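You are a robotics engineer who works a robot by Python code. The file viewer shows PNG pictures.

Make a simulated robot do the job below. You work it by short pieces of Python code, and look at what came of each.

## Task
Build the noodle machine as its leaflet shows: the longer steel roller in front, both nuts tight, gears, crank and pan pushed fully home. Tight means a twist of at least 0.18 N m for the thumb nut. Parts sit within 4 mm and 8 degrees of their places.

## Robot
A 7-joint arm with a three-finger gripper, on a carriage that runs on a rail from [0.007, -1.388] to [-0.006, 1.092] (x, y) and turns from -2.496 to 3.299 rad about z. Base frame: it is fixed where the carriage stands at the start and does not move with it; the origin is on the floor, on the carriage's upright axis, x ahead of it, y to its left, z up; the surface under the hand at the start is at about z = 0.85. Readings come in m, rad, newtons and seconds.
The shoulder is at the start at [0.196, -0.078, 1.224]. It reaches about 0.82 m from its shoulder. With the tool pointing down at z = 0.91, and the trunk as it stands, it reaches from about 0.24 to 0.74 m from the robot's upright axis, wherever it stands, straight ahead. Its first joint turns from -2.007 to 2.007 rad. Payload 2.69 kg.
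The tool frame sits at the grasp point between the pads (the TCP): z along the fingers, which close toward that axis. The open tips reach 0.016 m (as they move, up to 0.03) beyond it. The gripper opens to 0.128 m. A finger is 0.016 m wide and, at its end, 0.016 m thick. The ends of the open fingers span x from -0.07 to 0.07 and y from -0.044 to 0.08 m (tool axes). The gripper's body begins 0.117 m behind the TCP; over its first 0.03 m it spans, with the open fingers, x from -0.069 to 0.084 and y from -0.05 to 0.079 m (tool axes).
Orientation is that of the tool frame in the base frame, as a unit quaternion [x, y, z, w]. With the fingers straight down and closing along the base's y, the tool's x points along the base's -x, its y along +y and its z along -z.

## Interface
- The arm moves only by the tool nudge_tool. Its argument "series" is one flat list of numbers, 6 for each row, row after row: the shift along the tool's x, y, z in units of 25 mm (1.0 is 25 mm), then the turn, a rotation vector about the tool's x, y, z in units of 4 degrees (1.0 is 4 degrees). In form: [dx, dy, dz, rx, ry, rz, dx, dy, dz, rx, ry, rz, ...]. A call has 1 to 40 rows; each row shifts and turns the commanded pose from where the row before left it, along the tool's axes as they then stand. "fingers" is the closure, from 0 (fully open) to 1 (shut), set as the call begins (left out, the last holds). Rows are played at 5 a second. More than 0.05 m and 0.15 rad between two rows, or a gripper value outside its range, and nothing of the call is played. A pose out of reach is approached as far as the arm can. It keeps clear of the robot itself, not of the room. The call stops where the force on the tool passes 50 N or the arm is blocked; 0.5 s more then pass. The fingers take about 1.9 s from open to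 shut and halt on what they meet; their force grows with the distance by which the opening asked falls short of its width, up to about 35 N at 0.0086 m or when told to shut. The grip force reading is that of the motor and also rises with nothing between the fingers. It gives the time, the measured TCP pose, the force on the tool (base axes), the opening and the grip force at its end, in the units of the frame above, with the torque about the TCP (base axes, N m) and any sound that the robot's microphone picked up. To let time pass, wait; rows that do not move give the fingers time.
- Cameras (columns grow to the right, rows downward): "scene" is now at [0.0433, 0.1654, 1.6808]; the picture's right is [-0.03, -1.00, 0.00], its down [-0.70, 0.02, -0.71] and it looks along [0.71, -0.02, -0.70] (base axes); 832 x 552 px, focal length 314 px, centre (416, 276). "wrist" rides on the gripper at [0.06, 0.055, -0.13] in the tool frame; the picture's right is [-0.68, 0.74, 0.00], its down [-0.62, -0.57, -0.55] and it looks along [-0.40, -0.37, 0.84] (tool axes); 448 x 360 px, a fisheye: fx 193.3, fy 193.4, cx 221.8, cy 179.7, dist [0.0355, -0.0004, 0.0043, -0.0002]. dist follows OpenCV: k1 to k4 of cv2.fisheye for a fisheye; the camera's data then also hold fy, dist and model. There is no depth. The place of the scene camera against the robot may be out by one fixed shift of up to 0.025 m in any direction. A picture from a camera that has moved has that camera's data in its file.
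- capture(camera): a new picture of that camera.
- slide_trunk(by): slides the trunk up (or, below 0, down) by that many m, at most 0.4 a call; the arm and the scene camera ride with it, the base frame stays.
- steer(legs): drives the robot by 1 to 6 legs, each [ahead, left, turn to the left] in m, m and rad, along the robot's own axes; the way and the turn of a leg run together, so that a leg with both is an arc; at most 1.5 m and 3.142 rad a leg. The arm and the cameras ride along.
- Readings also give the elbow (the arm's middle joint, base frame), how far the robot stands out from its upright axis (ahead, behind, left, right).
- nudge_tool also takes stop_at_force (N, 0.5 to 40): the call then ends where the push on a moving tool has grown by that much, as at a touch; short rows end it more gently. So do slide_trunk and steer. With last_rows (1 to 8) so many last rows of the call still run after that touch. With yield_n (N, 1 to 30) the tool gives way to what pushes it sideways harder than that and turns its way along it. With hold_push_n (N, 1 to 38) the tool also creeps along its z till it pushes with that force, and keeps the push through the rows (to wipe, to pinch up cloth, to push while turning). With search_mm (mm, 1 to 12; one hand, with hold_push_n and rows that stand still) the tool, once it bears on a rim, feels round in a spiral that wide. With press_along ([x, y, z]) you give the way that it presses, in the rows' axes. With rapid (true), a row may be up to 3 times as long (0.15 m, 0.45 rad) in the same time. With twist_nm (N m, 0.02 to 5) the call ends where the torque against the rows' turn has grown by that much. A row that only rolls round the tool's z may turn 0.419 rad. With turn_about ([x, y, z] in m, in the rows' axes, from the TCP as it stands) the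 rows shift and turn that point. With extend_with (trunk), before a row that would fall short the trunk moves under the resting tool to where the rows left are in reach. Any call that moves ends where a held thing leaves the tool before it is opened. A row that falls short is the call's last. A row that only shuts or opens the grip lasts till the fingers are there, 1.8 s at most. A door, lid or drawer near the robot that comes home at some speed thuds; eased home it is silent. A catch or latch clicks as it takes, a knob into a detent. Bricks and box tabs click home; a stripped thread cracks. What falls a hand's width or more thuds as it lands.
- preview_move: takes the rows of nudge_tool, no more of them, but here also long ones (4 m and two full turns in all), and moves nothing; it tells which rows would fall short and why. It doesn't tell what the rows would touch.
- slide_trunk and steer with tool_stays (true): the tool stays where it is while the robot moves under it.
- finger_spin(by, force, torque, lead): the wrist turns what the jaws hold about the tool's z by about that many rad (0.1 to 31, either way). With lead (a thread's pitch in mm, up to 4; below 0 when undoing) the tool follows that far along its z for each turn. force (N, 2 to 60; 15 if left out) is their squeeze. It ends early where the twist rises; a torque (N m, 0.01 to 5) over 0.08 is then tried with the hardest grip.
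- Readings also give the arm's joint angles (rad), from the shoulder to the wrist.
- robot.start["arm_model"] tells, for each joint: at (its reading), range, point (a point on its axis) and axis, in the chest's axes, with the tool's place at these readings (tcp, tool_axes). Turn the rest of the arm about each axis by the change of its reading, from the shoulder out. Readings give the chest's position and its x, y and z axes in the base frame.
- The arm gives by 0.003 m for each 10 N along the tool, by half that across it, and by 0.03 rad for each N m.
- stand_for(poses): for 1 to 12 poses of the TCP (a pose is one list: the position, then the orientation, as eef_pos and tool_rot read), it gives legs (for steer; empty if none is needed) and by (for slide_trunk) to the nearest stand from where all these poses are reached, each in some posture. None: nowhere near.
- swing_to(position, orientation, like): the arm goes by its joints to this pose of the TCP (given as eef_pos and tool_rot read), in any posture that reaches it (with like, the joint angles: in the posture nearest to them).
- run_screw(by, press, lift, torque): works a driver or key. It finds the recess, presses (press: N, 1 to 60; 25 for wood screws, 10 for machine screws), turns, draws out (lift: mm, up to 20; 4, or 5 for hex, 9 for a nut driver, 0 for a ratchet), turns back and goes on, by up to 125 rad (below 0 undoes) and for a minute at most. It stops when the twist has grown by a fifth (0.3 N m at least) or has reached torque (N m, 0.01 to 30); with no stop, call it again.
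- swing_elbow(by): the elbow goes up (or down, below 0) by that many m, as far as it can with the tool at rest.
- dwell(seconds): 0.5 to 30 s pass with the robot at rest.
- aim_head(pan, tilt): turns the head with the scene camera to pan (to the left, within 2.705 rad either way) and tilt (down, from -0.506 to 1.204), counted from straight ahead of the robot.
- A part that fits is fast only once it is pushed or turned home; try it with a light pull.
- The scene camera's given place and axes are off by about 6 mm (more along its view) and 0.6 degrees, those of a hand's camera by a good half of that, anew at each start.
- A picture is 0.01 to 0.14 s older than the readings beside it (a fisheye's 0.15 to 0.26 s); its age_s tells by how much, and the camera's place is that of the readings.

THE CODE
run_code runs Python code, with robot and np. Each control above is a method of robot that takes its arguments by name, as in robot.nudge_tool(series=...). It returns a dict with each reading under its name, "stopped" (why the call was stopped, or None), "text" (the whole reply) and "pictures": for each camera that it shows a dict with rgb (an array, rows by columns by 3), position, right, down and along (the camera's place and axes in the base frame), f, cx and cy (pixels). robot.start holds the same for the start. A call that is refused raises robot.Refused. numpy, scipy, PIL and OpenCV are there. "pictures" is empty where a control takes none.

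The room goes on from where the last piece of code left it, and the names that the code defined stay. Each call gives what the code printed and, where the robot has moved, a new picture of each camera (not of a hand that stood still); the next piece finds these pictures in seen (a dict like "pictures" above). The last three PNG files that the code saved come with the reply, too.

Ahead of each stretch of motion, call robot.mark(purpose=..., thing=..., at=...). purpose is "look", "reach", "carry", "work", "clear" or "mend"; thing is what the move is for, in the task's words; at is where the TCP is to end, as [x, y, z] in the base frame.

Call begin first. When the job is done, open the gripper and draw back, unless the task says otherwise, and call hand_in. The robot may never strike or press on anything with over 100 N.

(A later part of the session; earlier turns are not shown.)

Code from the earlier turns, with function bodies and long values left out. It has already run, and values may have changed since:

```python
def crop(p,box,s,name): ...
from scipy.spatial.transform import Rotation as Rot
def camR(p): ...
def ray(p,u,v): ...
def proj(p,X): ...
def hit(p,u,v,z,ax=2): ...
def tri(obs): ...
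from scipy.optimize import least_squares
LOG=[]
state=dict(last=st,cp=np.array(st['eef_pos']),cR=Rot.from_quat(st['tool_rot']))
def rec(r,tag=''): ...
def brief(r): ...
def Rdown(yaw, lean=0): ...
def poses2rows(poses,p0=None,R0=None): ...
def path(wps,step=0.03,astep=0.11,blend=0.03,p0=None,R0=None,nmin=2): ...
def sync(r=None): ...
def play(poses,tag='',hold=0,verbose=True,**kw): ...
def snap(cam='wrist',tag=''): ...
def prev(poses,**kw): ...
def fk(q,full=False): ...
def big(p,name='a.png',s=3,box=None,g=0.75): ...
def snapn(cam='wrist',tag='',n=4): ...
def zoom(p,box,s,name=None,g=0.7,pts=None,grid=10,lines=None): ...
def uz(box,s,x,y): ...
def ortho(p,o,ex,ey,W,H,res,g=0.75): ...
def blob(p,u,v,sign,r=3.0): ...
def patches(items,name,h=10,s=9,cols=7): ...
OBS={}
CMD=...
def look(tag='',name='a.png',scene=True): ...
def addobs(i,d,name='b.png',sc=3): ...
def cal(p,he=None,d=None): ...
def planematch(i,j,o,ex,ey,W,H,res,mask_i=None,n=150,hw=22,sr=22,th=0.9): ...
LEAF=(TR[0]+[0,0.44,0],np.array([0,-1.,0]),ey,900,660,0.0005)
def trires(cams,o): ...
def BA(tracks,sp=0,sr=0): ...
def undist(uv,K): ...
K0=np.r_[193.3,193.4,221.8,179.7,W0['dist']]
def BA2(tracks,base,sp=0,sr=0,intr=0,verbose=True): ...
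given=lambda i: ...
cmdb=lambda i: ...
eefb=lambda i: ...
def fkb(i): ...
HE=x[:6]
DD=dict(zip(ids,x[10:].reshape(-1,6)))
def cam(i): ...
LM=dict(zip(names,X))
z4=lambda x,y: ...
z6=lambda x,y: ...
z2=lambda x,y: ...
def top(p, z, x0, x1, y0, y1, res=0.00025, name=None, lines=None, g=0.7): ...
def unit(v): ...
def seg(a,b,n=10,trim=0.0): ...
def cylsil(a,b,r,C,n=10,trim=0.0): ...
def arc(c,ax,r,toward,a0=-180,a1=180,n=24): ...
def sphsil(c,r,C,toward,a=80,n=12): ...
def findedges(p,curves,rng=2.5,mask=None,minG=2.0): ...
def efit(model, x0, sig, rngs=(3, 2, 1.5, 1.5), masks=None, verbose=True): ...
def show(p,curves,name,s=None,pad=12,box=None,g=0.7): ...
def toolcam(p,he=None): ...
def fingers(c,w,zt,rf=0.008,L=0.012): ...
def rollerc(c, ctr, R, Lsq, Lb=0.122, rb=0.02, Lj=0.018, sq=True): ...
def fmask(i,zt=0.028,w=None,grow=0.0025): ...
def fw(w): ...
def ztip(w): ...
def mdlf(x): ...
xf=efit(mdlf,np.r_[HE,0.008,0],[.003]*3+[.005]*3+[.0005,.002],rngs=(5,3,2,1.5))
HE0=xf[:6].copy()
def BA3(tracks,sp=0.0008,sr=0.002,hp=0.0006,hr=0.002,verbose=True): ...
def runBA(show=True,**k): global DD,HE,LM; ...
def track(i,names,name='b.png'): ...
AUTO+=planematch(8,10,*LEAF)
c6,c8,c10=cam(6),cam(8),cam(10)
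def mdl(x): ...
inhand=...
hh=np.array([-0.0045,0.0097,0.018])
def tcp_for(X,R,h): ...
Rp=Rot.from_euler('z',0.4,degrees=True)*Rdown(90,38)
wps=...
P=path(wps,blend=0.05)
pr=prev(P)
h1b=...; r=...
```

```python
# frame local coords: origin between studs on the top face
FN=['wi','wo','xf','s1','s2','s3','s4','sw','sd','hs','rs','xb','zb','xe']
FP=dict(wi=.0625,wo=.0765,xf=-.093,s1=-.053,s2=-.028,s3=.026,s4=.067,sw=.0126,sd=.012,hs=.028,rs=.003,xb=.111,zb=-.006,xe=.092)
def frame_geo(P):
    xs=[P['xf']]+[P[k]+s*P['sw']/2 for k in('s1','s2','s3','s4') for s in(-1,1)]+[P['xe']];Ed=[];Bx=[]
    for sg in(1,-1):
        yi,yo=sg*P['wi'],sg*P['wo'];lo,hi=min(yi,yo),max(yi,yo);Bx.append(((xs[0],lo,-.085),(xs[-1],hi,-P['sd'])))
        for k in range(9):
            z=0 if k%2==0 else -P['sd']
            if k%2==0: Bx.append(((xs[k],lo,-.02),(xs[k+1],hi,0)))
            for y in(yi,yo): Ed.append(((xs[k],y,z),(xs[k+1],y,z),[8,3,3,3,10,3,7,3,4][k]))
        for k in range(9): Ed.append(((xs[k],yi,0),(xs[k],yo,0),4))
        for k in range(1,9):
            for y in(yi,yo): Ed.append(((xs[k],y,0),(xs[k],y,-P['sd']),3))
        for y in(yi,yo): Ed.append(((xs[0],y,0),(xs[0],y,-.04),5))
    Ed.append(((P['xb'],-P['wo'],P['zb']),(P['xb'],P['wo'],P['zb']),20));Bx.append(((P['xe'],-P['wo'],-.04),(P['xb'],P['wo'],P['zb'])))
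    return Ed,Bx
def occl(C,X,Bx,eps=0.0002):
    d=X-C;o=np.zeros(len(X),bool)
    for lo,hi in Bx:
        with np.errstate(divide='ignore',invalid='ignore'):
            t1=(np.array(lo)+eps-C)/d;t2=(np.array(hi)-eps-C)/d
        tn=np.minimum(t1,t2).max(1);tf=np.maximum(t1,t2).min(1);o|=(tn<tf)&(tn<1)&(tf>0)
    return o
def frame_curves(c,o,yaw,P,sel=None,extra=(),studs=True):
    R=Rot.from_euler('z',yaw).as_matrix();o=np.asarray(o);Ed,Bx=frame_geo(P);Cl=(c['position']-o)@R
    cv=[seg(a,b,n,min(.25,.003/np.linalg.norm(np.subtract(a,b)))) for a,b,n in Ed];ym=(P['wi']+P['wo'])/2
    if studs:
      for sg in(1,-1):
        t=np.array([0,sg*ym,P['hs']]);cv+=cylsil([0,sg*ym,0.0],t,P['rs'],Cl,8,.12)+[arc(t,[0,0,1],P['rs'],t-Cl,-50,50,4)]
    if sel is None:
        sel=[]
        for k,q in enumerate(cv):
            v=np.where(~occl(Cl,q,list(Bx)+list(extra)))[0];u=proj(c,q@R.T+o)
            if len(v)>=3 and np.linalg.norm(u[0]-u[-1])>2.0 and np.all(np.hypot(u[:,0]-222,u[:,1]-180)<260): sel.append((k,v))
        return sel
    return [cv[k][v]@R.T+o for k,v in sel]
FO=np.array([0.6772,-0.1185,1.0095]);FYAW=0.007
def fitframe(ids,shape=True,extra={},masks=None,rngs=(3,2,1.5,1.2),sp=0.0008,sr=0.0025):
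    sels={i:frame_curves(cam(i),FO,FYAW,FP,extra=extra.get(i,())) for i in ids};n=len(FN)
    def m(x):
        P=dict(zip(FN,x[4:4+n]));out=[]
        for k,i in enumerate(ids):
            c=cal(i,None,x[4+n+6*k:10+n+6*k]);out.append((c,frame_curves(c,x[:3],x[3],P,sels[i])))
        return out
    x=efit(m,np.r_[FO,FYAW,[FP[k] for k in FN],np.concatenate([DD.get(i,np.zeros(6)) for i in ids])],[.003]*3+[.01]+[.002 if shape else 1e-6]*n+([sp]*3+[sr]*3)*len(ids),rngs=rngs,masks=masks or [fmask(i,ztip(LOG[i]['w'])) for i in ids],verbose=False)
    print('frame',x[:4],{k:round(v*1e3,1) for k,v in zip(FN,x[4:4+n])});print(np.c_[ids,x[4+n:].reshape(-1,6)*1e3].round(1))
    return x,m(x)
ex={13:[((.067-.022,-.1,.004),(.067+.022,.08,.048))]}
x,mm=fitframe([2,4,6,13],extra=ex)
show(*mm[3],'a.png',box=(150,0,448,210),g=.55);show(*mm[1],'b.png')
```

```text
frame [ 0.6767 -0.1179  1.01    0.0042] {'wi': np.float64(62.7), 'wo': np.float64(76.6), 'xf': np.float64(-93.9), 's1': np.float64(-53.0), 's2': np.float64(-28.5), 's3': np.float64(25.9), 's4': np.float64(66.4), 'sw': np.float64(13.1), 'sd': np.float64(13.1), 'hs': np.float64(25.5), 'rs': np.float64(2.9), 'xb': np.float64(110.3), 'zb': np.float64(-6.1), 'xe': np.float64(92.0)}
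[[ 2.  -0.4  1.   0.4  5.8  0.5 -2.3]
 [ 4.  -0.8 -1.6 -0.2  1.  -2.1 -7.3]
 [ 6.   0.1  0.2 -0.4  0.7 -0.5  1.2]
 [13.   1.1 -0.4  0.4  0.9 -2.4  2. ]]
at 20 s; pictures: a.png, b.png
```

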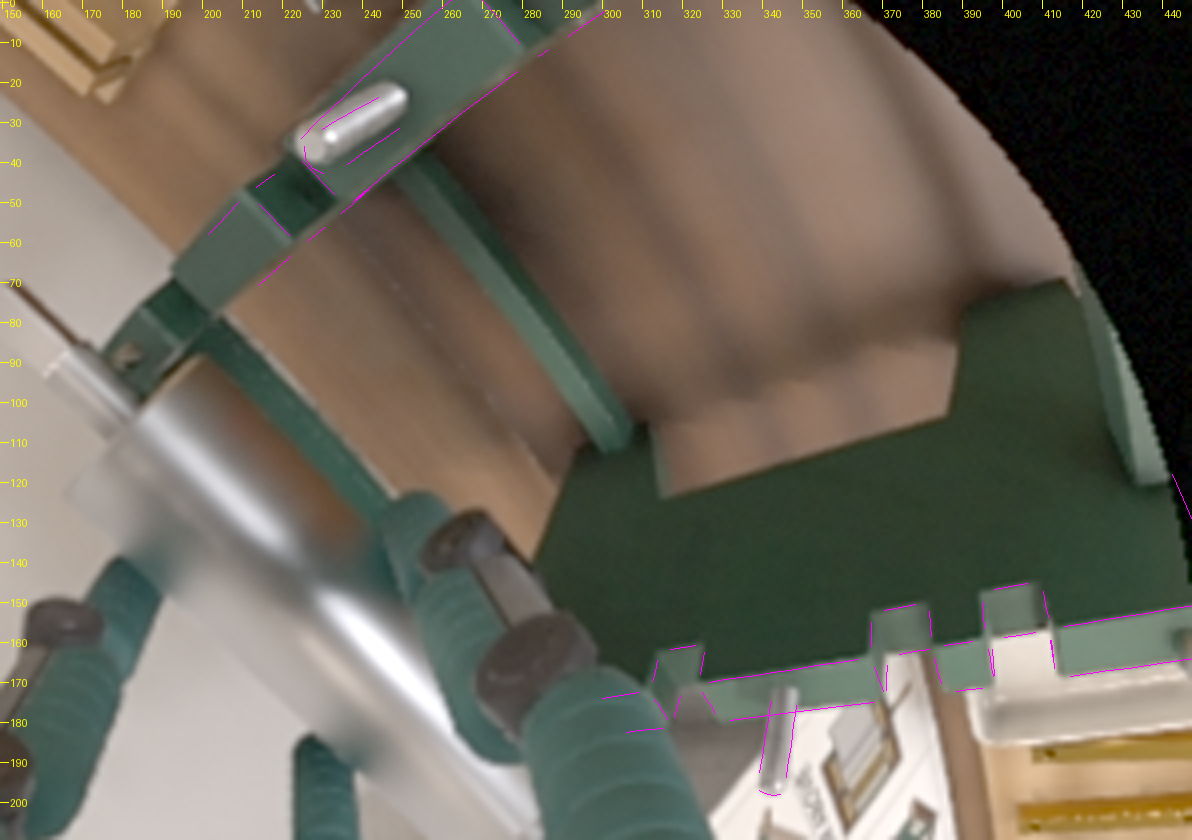

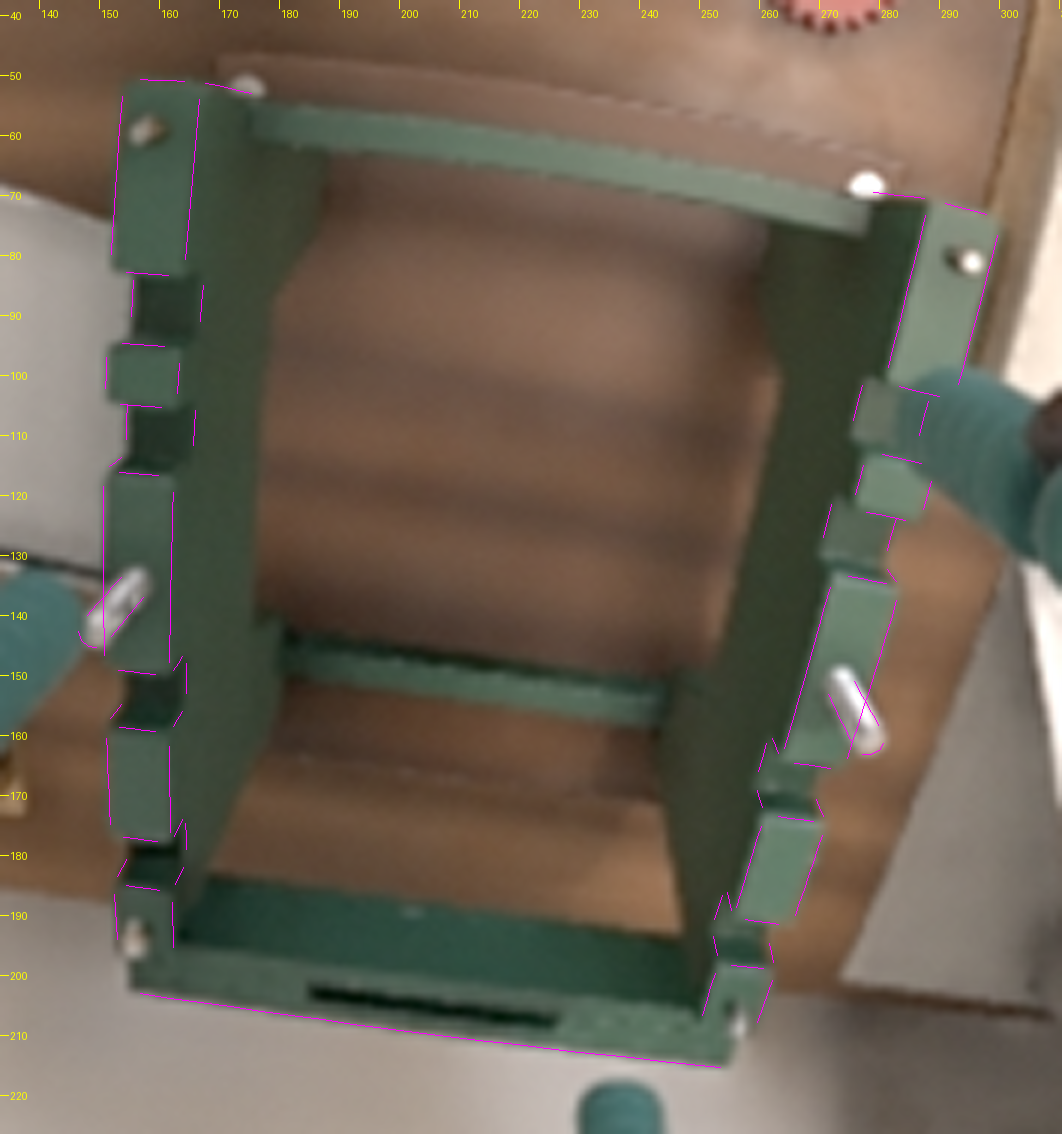

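```python
def rollbox(x,z,Lsq=0.018): return [((x-.018,-.061,z-.013),(x+.018,.061,z+.013)),((x-.013,-.061,z-.019),(x+.013,.061,z+.019)),((x-.007,-.079-Lsq,z-.007),(x+.007,.08,z+.007))]
FO=x[:3].copy();FYAW=x[3];FP=dict(zip(FN,x[4:4+len(FN)]))
DD[13]=np.array([1.1,1.2,0.4,0.9,-2.4,2.])*1e-3
ex={13:rollbox(.068,.026)}
x,mm=fitframe([2,4,6,13],extra=ex,rngs=(4,3,2,1.5,1.2),sp=0.001)
show(*mm[3],'a.png',box=(150,0,448,210),g=.55)
def toolpose(c):
    # true tool pose from a corrected camera
    t=toolcam(LOG[1]);R=camR(c)@camR(t).T;return c['position']-R@t['position'],Rot.from_matrix(R)
tp,tR=toolpose(mm[3][0]);print(tp,tp-state['cp'],(tR*state['cR'].inv()).as_rotvec())
print('roller ctr',tp+tR.apply(h1b[:3]),'axis',tR.apply([-1,0,0]),'slot',x[:3]+[x[10],0,0])
```

```text
frame [ 0.6768 -0.118   1.0105  0.0046] {'wi': np.float64(62.8), 'wo': np.float64(76.6), 'xf': np.float64(-93.8), 's1': np.float64(-52.6), 's2': np.float64(-28.3), 's3': np.float64(25.9), 's4': np.float64(66.6), 'sw': np.float64(13.0), 'sd': np.float64(13.0), 'hs': np.float64(25.1), 'rs': np.float64(3.0), 'xb': np.float64(110.6), 'zb': np.float64(-6.2), 'xe': np.float64(92.0)}
[[ 2.  -0.3  0.9  0.7  6.2  0.1 -2.4]
 [ 4.  -0.6 -1.7  0.3  0.9 -2.4 -6.7]
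 [ 6.   0.2 -0.1 -0.3  0.2 -1.1  1.8]
 [13.   1.8  1.3 -0.1 -1.3 -2.5  2.9]]
[ 0.7442 -0.1206  1.0572] [0.0034 0.0025 0.0011] [-0.0028  0.0022  0.0031]
roller ctr [ 0.7466 -0.1167  1.0374] axis [-0.0101  0.9999 -0.0027] slot [ 0.7434 -0.118   1.0105]
at 20 s; pictures: a.png
```

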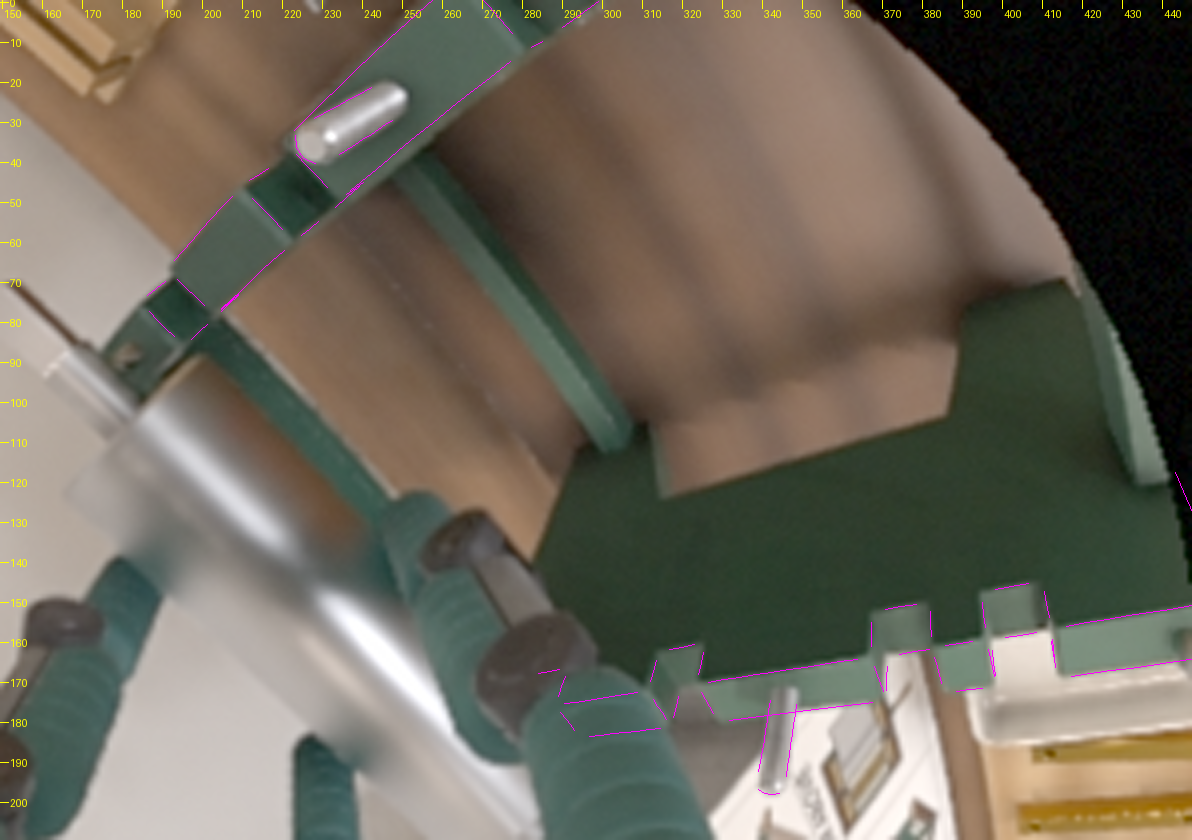

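```python
FO=x[:3].copy();FYAW=x[3];FP=dict(zip(FN,x[4:4+len(FN)]));DD[13]=x[-6:]
def rel(d,rv=(0,0,0)): return (state['cp']+np.asarray(d),Rot.from_rotvec(rv)*state['cR'])
def locate(i,extra=(),name='a.png',init=None,rngs=(5,4,3,2,1.5,1.2),mask=None,more=None,studs=True):
    sel=frame_curves(cal(i,None,init),FO,FYAW,FP,extra=extra,studs=studs)
    def m(x):
        c=cal(i,None,x);return [(c,frame_curves(c,FO,FYAW,FP,sel,studs=studs)+(more(c) if more else []))]
    mk=fmask(i,ztip(LOG[i]['w']))
    if mask is not None: mk=mk|mask
    x=efit(m,np.zeros(6) if init is None else init,[.0015]*3+[.004]*3,rngs=rngs,masks=[mk]);DD[i]=x
    if name: show(*m(x)[0],name,g=.55)
    tp,tR=toolpose(cam(i));print('true tool',tp,'minus cmd',tp-CMD[i][0],(tR*CMD[i][1].inv()).as_rotvec());return tp,tR
def loc(X): return Rot.from_euler('z',-FYAW).apply(np.asarray(X)-FO)
def glob(X): return Rot.from_euler('z',FYAW).apply(np.asarray(X,float))+FO
r=play(path([rel((-0.0028,-0.001,-0.005),(0,0,-0.004)),rel((-0.0028,-0.001,-0.035),(0,0,-0.004))],step=0.005,blend=0.002),'r1in',stop_at_force=8)
w=look('r1in',None,False)
tp,tR=locate(w['id'],rollbox(.067,-.005),init=DD[13]*.7);h=inhand(w['id'],0.018);print(loc(tp+tR.apply(h[:3])))
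```

```text
stop: None | t 22.5 pos [0.739, -0.1223, 1.0229] q [0.671, -0.667, 0.229, -0.229] F [-0.4, 0.3, -4.1] T [-0.12, -0.01, -0.1] w 0.0573 gf 35.0 J [0.916, -0.92, 0.855, 1.623, 0.016, 0.003, -1.592] | cmd [ 0.738  -0.124   1.0212] | log 15
wrist pic 15
fit [0.0028, -0.00065, 0.00012, 0.00023, -0.00423, 0.00404] sd [0.00014, 0.00014, 0.00016, 0.00122, 0.00142, 0.00067] med px 0.19 n 186
true tool [ 0.7411 -0.1223  1.0241] minus cmd [0.0031 0.0018 0.0029] [-0.0016 -0.0021  0.0066]
fit [-0.00444, 0.01067, 0.01177, -0.02426, 0.00587] sd [0.00011, 0.00021, 0.00058, 0.00696, 0.00265] med px 0.17 n 62
[ 0.0632 -0.0002 -0.0023]
at 22 s; pictures: scene, wrist, a.png, c.png
```

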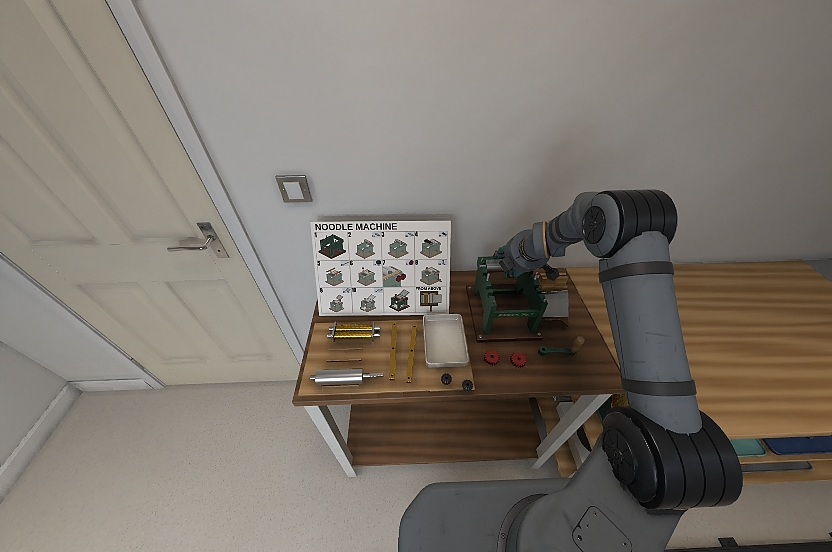

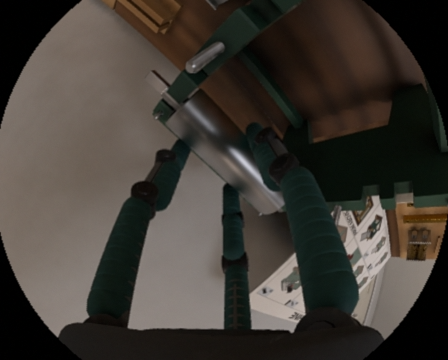

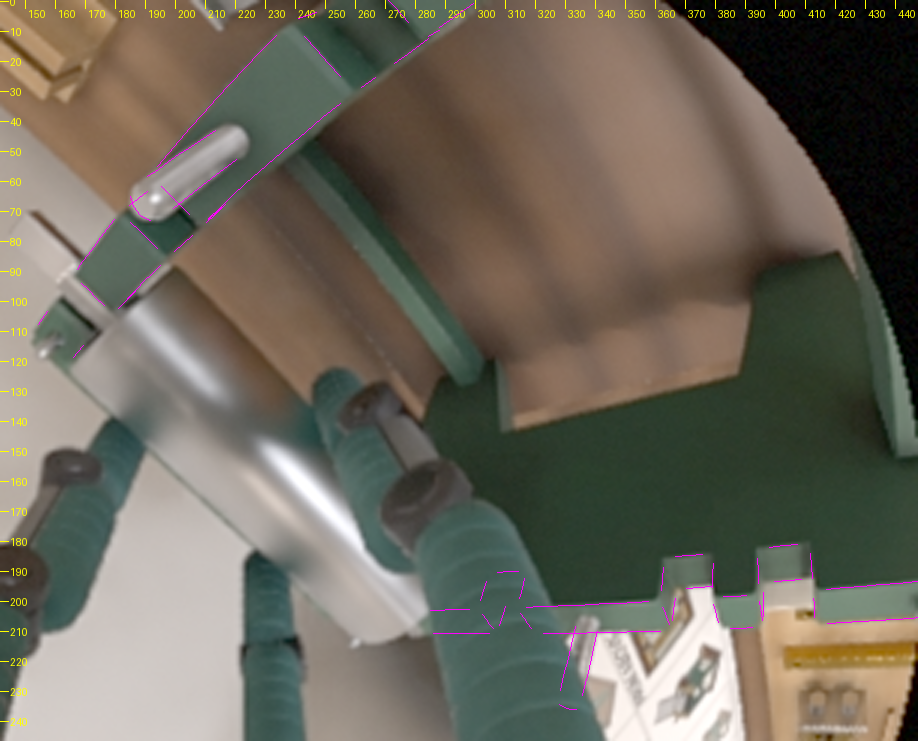

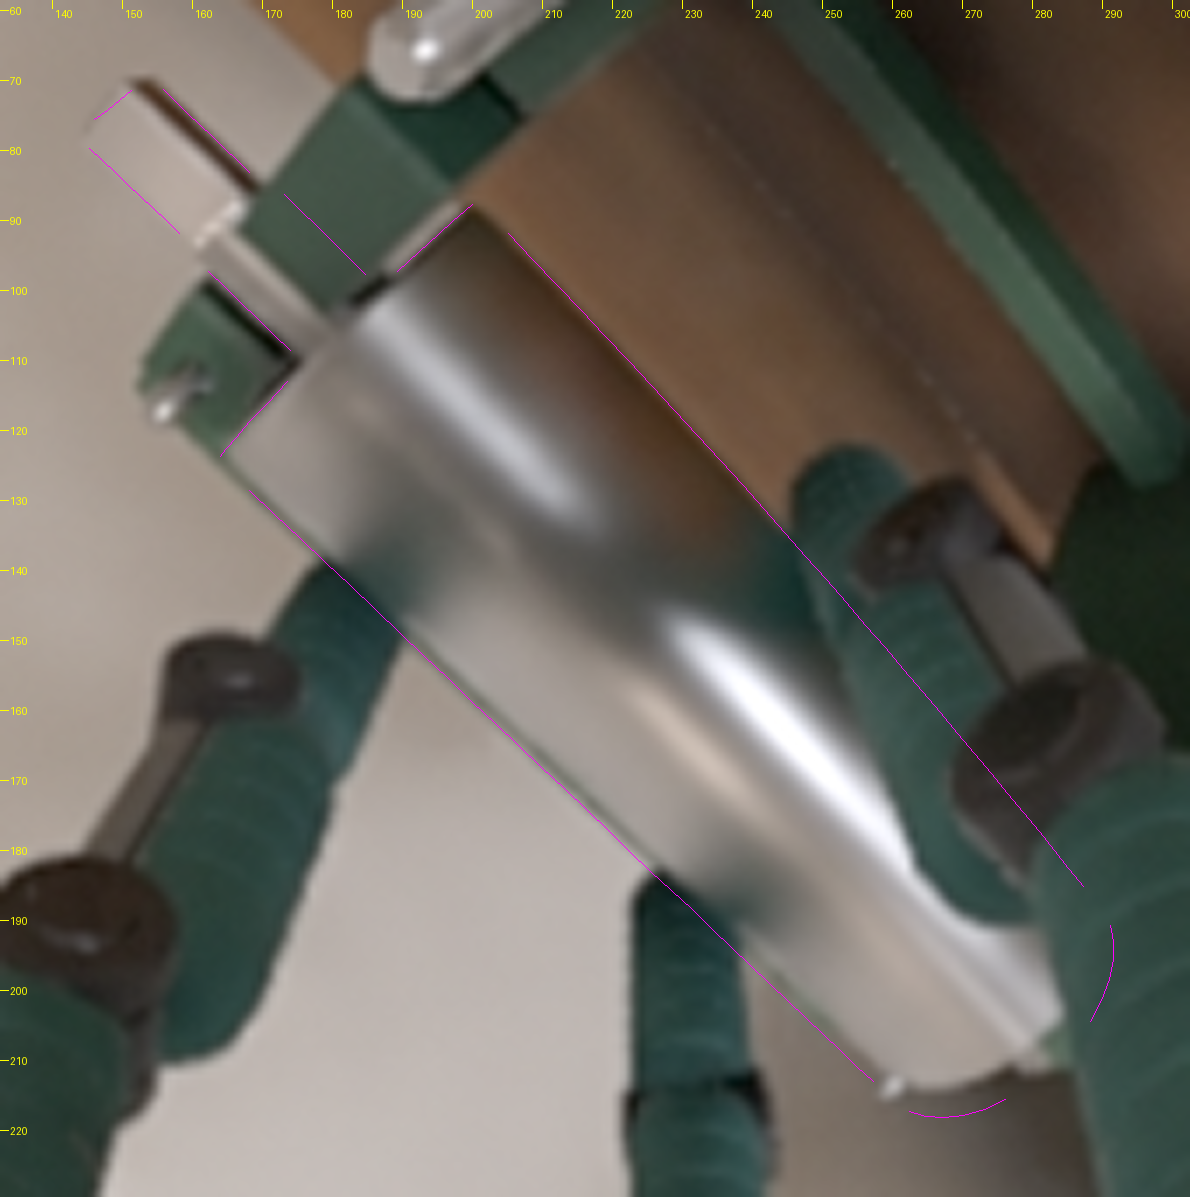

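```python
r=play([rel((0,0,-0.0015))],'r1seat',hold=2)
robot.mark(purpose='clear',thing='shorter steel roller',at=(state['cp']+state['cR'].apply([0,0,-0.06])).tolist())
r=play([],hold=1,fingers=fw(0.074))
robot.mark(purpose='reach',thing='longer steel roller',at=[0.467,0.363,0.9005])
back=(state['cp']+state['cR'].apply([0,0,-0.075]),state['cR'])
P=path([back,((0.58,0.08,1.08),Rdown(90,15)),((0.467,0.363,0.99),Rdown(90)),((0.467,0.363,0.94),Rdown(90))],blend=0.04)
r=play(P,'r2a');w=look('r2a',None)
c=cam(w['id'])
def mdl(x): return [(c,rollerc(c,x[:3],Rot.from_euler('z',x[3]),0.036,0.121,0.0198))]
x=efit(mdl,[0.4582,0.3689,0.8814,0],[.003,.003,.001,.02],masks=[fmask(w['id'],.029)]);show(*mdl(x)[0],'c.png')
zoom(LOG[-1],(460,240,580,345),9,'b.png')
```

```text
stop: None | t 23.1 pos [0.7388, -0.1225, 1.0229] q [0.67, -0.667, 0.23, -0.23] F [1.0, 0.5, -0.6] T [0.14, 0.0, -0.02] w 0.0573 gf 34.9 J [0.918, -0.92, 0.855, 1.627, 0.017, -0.003, -1.59] | cmd [ 0.738  -0.124   1.0197] | log 16
stop: None | t 24.7 pos [0.7388, -0.1227, 1.0228] q [0.671, -0.667, 0.23, -0.23] F [-0.1, 0.6, -0.3] T [0.0, 0.03, 0.02] w 0.0749 gf 0.1 J [0.916, -0.918, 0.857, 1.623, 0.016, 0.0, -1.59] | cmd [ 0.738  -0.124   1.0197] | log 16
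stop: None | t 30.1 pos [0.4673, 0.3652, 0.9396] q [0.708, -0.706, 0.001, 0.001] F [0.1, -0.4, -0.3] T [-0.04, 0.03, 0.01] w 0.0749 gf 0.1 J [-0.531, -0.281, 0.878, 1.717, -0.164, 0.632, -0.922] | cmd [0.467 0.363 0.94 ] | log 16
wrist pic 16
fit [0.45664, 0.36954, 0.88026, 0.00148] sd [0.00017, 0.00013, 0.00047, 0.00142] med px 0.23 n 80
at 30 s; pictures: scene, wrist, c.png, b.png
```

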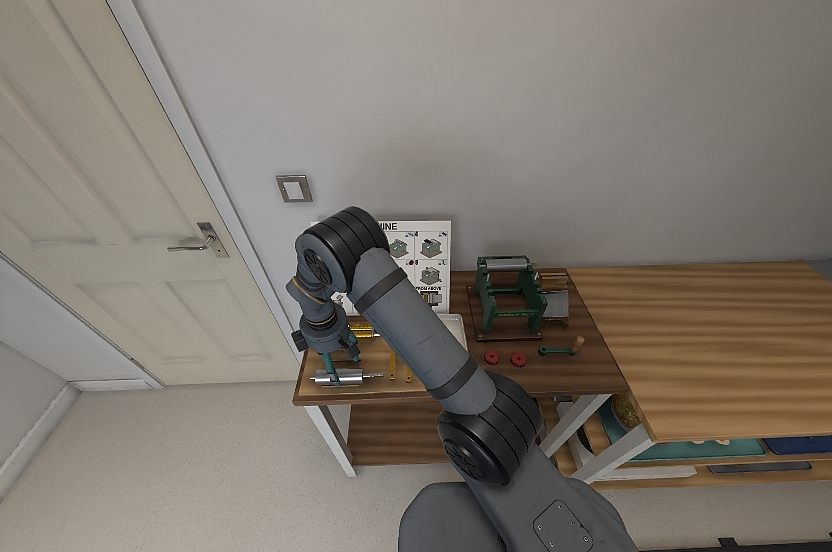

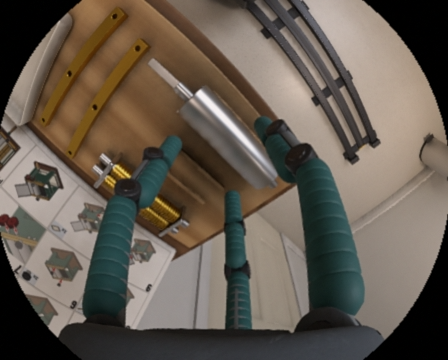

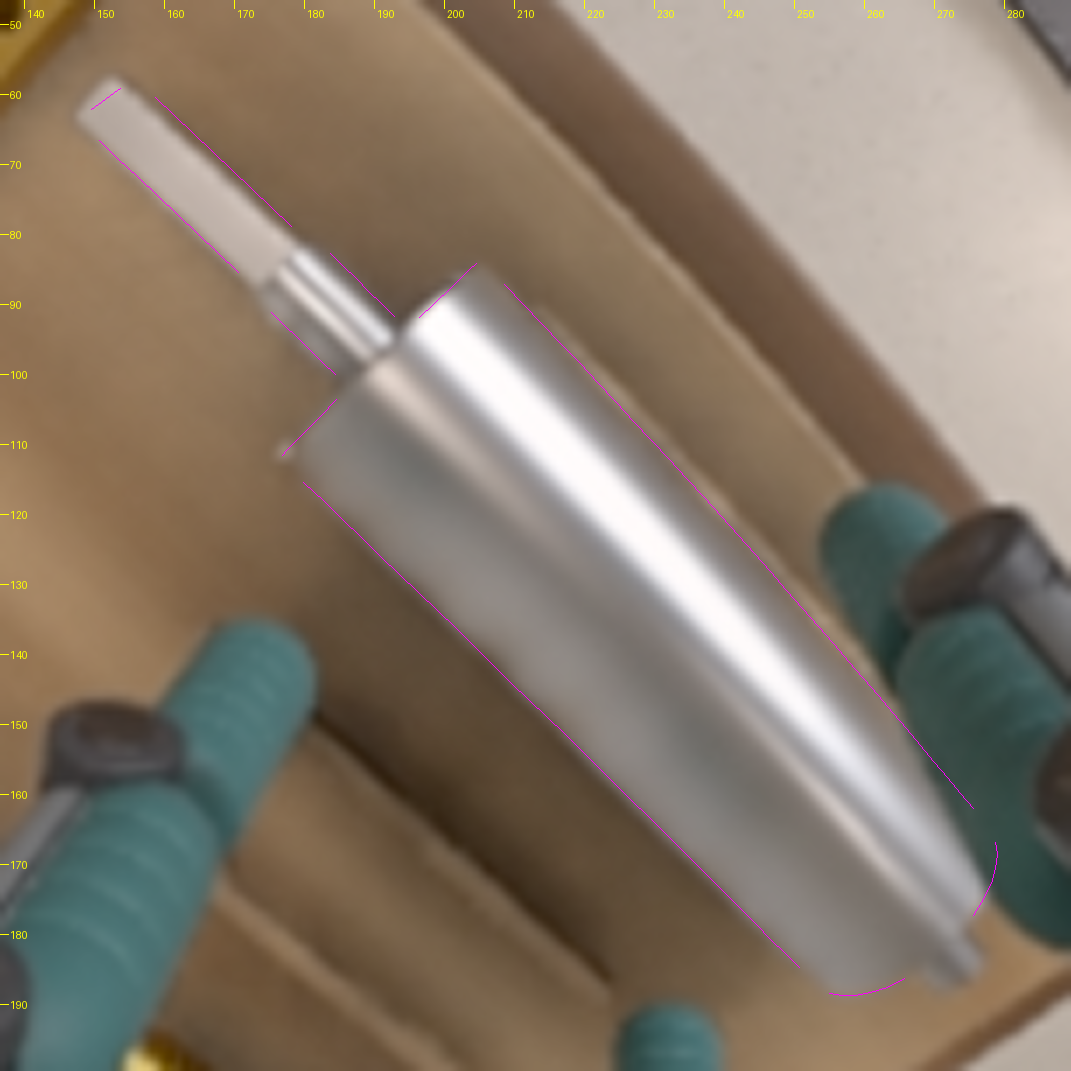

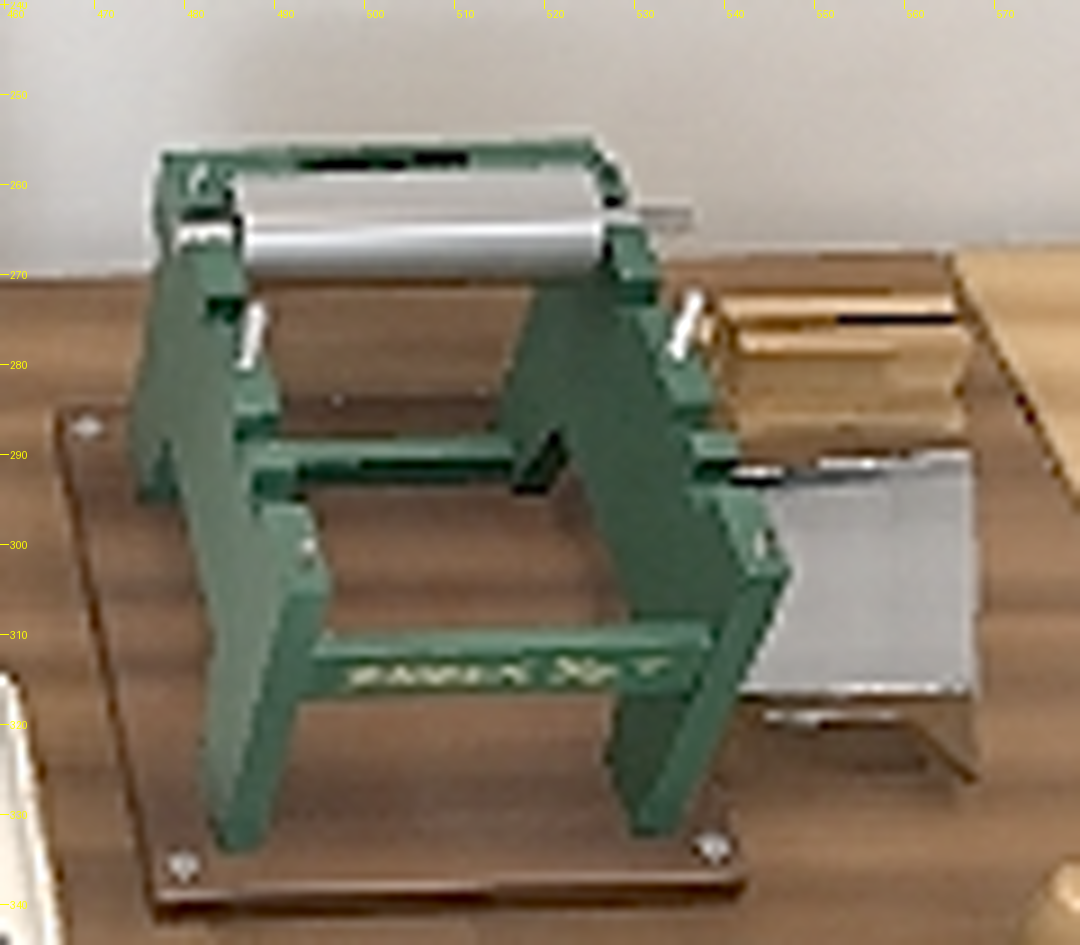

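```python
r=play(path([((0.4657,0.363,0.8998),Rdown(90))],step=0.012),'r2b',stop_at_force=6)
assert not r['stopped']
r=play([],hold=1,fingers=fw(0.046));assert 0.054<r['gripper_width']<0.06
w=look('r2grip',None,False);h2=inhand(w['id'],0.036,(-0.006,0.0098,0.019,0,0))
hh=np.array([h2[0],0.0098,0.019]);Rp=Rdown(90,57)
tgt=glob((FP['s3'],0,0.028))-[0.003,0.001,0.002]
wps=[((0.47,0.363,0.97),Rdown(90)),((0.56,0.12,1.08),Rdown(90,20)),(tcp_for((0.68,-0.119,1.08),Rp,hh),Rp),(tcp_for(tgt+[0,0,.025],Rp,hh),Rp),(tcp_for(tgt,Rp,hh),Rp)]
P=path(wps,blend=0.05);print(len(P));pr=prev(P)
if 'every row' in pr['text']:
    robot.mark(purpose='carry',thing='longer steel roller',at=tcp_for(tgt-[0,0,.035],Rp,hh).tolist())
    r=play(P,'r2over',hold=2);w=look('r2over',None);h2b=inhand(w['id'],0.036,(-0.006,0.0098,0.019,0,0))
    tp,tR=locate(w['id'],rollbox(.0666,-.007)+rollbox(.026,.028,.036),init=np.array([.002,0,0,0,0,0]));print(loc(tp+tR.apply(h2b[:3])),loc(tp+tR.apply(hh)),tR.apply([-1,0,0]))
```

```text
stop: None | t 32.1 pos [0.4663, 0.3652, 0.9002] q [0.708, -0.706, 0.001, 0.0] F [-0.1, 0.3, 0.1] T [0.0, -0.02, -0.01] w 0.0749 gf 0.1 J [-0.531, -0.283, 0.984, 1.7, -0.138, 0.529, -0.892] | cmd [0.4657 0.363  0.8998] | log 18
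stop: None | t 33.1 pos [0.4686, 0.3637, 0.9013] q [0.709, -0.706, 0.002, -0.002] F [3.1, -0.7, 1.0] T [-0.02, -0.07, 0.1] w 0.0577 gf 34.7 J [-0.527, -0.283, 0.981, 1.703, -0.141, 0.524, -0.892] | cmd [0.4657 0.363  0.8998] | log 18
wrist pic 18
fit [-0.00716, 0.01411, 0.00904, -0.01428, -0.00893] sd [0.00011, 0.00023, 0.00062, 0.00585, 0.00248] med px 0.22 n 62
25
every row is in reach
stop: None | t 38.8 pos [0.6893, -0.1252, 1.0544] q [0.623, -0.621, 0.338, -0.335] F [0.4, -0.1, -4.8] T [-0.02, 0.13, 0.0] w 0.0578 gf 35.0 J [-0.51, 1.175, 0.785, 2.073, -0.583, -0.909, -1.089] | cmd [ 0.6891 -0.126   1.0551] | log 19
wrist pic 19
fit [-0.00611, 0.00981, 0.01904, -0.02195, -9e-05] sd [0.00012, 0.00025, 0.00066, 0.00707, 0.00281] med px 0.18 n 59
fit [0.00467, 0.00043, 0.0022, 0.0013, -0.00261, 0.00695] sd [0.00015, 0.00018, 0.00018, 0.00113, 0.00133, 0.00091] med px 0.19 n 198
true tool [ 0.6926 -0.1237  1.0572] minus cmd [0.0036 0.0024 0.0021] [-0.0036  0.0034  0.0106]
[0.0264 0.0004 0.028 ] [0.0263 0.0014 0.0281] [-0.0106  0.9999 -0.0036]
at 39 s; pictures: scene, wrist, c.png, a.png
```

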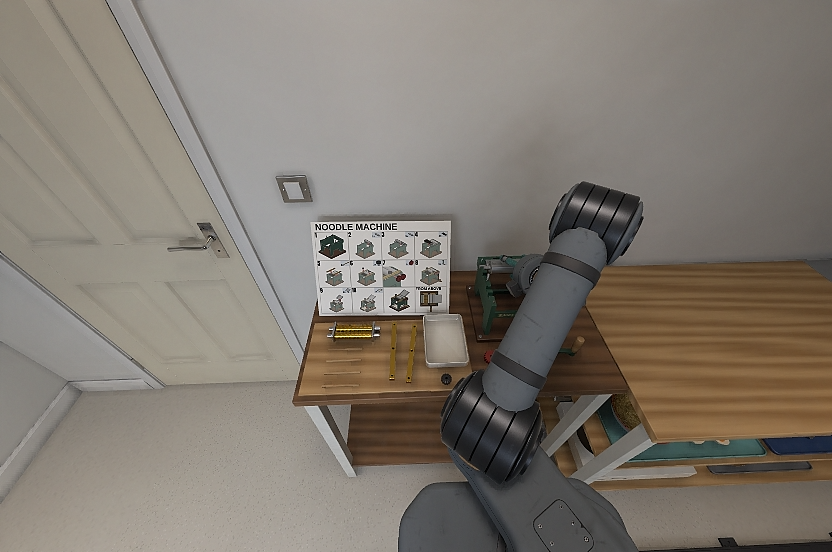

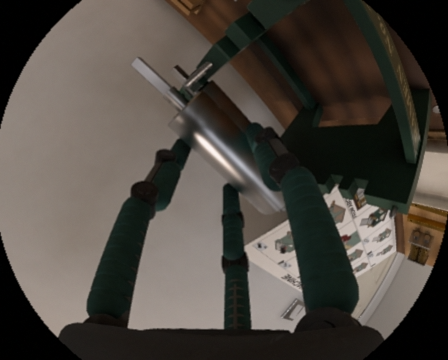

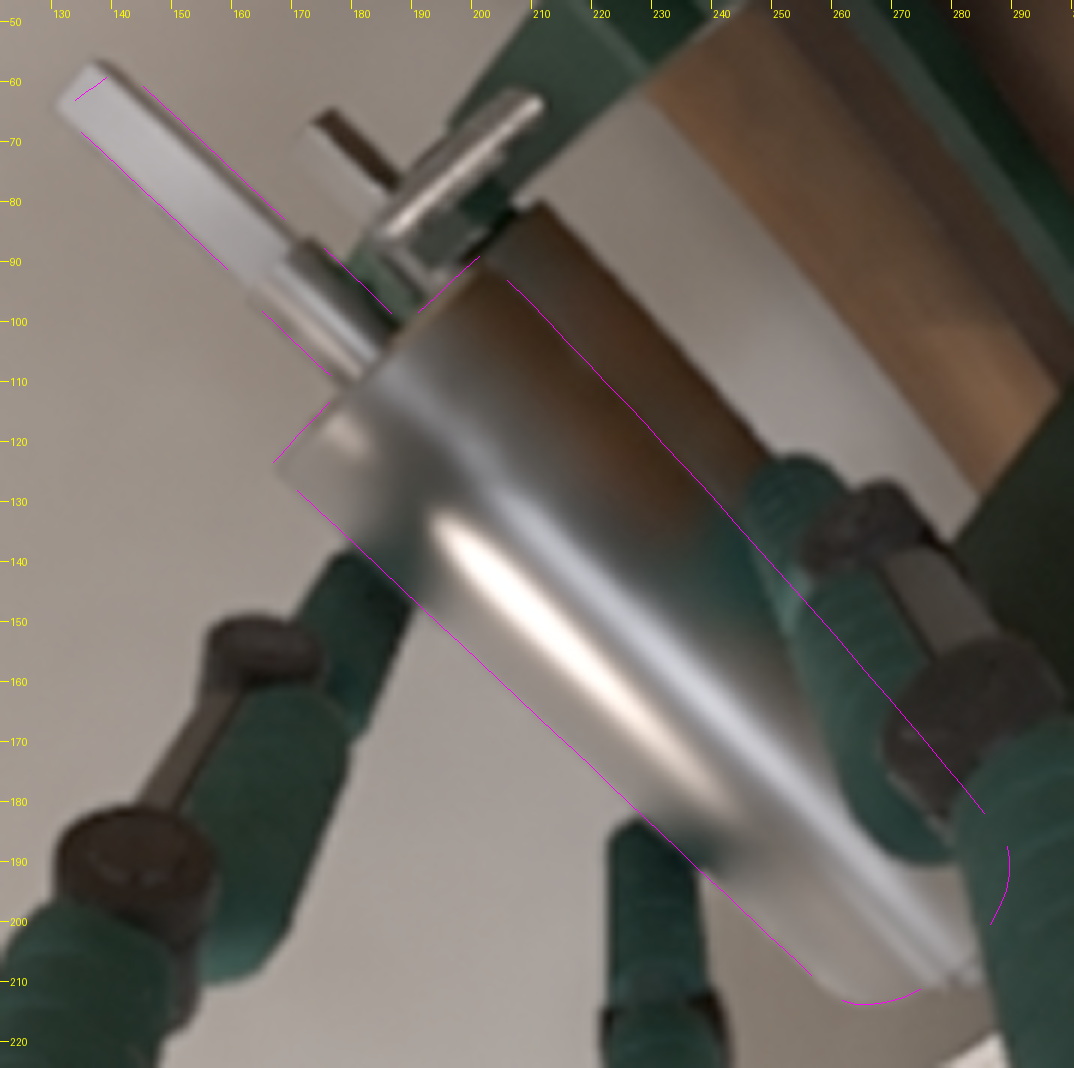

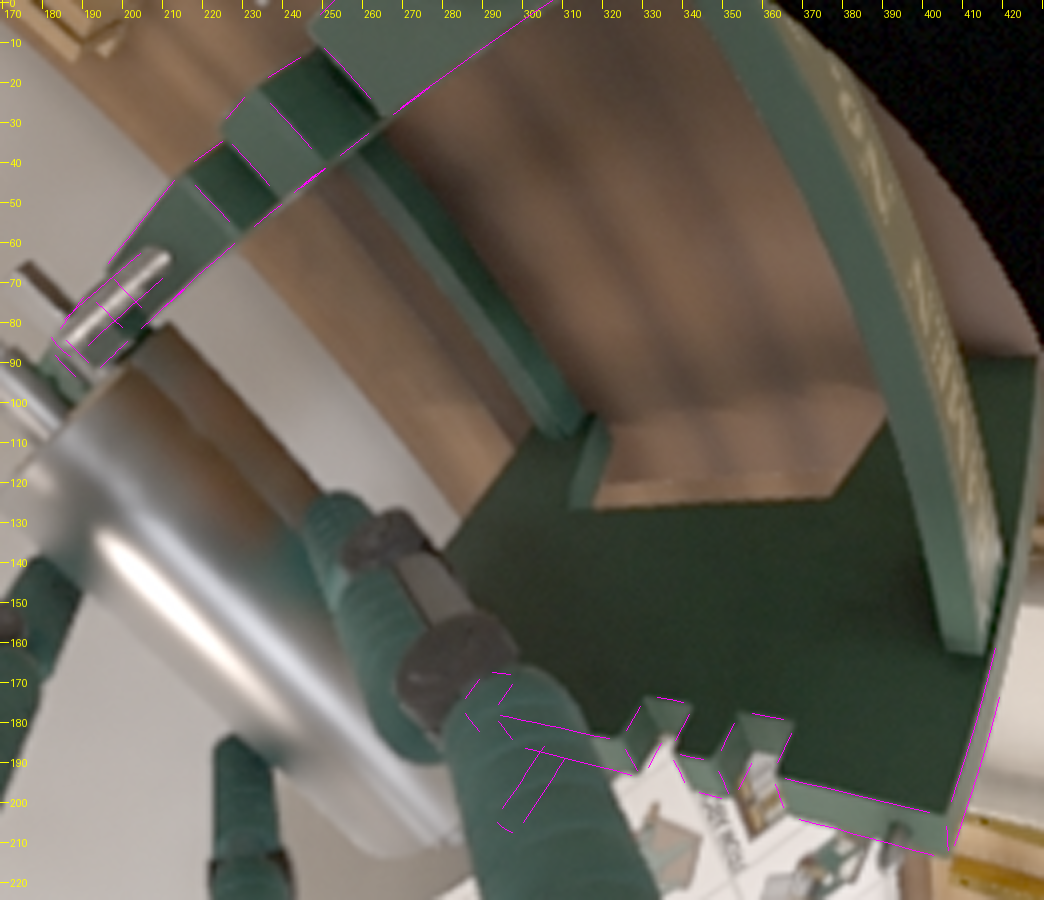

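```python
r=play(path([rel((-0.0004,-0.0003,-0.006),(0.002,0,-0.005)),rel((-0.0004,-0.0003,-0.0365),(0.002,0,-0.005))],step=0.005,blend=0.002),'r2in',stop_at_force=9)
w=look('r2in',None,False)
tp,tR=locate(w['id'],rollbox(.0666,-.007)+rollbox(.026,-.007,.036),init=DD[19]);print(loc(tp+tR.apply(h2b[:3])))
top(cam(8),0.8945,0.56,0.65,0.26,0.44,0.00015,'b.png');top(cam(10),0.8945,0.56,0.65,0.26,0.44,0.00015,'c.png')
```

```text
stop: None | t 41.1 pos [0.6897, -0.125, 1.0191] q [-0.621, 0.621, -0.339, 0.337] F [0.2, 0.1, -1.8] T [-0.07, 0.0, 0.07] w 0.0576 gf 35.0 J [-0.529, 1.196, 0.909, 2.028, -0.503, -0.984, -1.143] | cmd [ 0.6887 -0.1263  1.0186] | log 21
wrist pic 21
fit [0.00589, 3e-05, 0.0022, 0.00746, 9e-05, 0.01151] sd [0.0001, 9e-05, 0.00014, 0.00082, 0.00127, 0.00069] med px 0.26 n 165
true tool [ 0.694  -0.1244  1.0222] minus cmd [0.0054 0.0019 0.0036] [0.0033 0.0001 0.0134]
[ 0.0278 -0.0003 -0.0069]
at 41 s; pictures: scene, wrist, a.png, b.png, c.png
```

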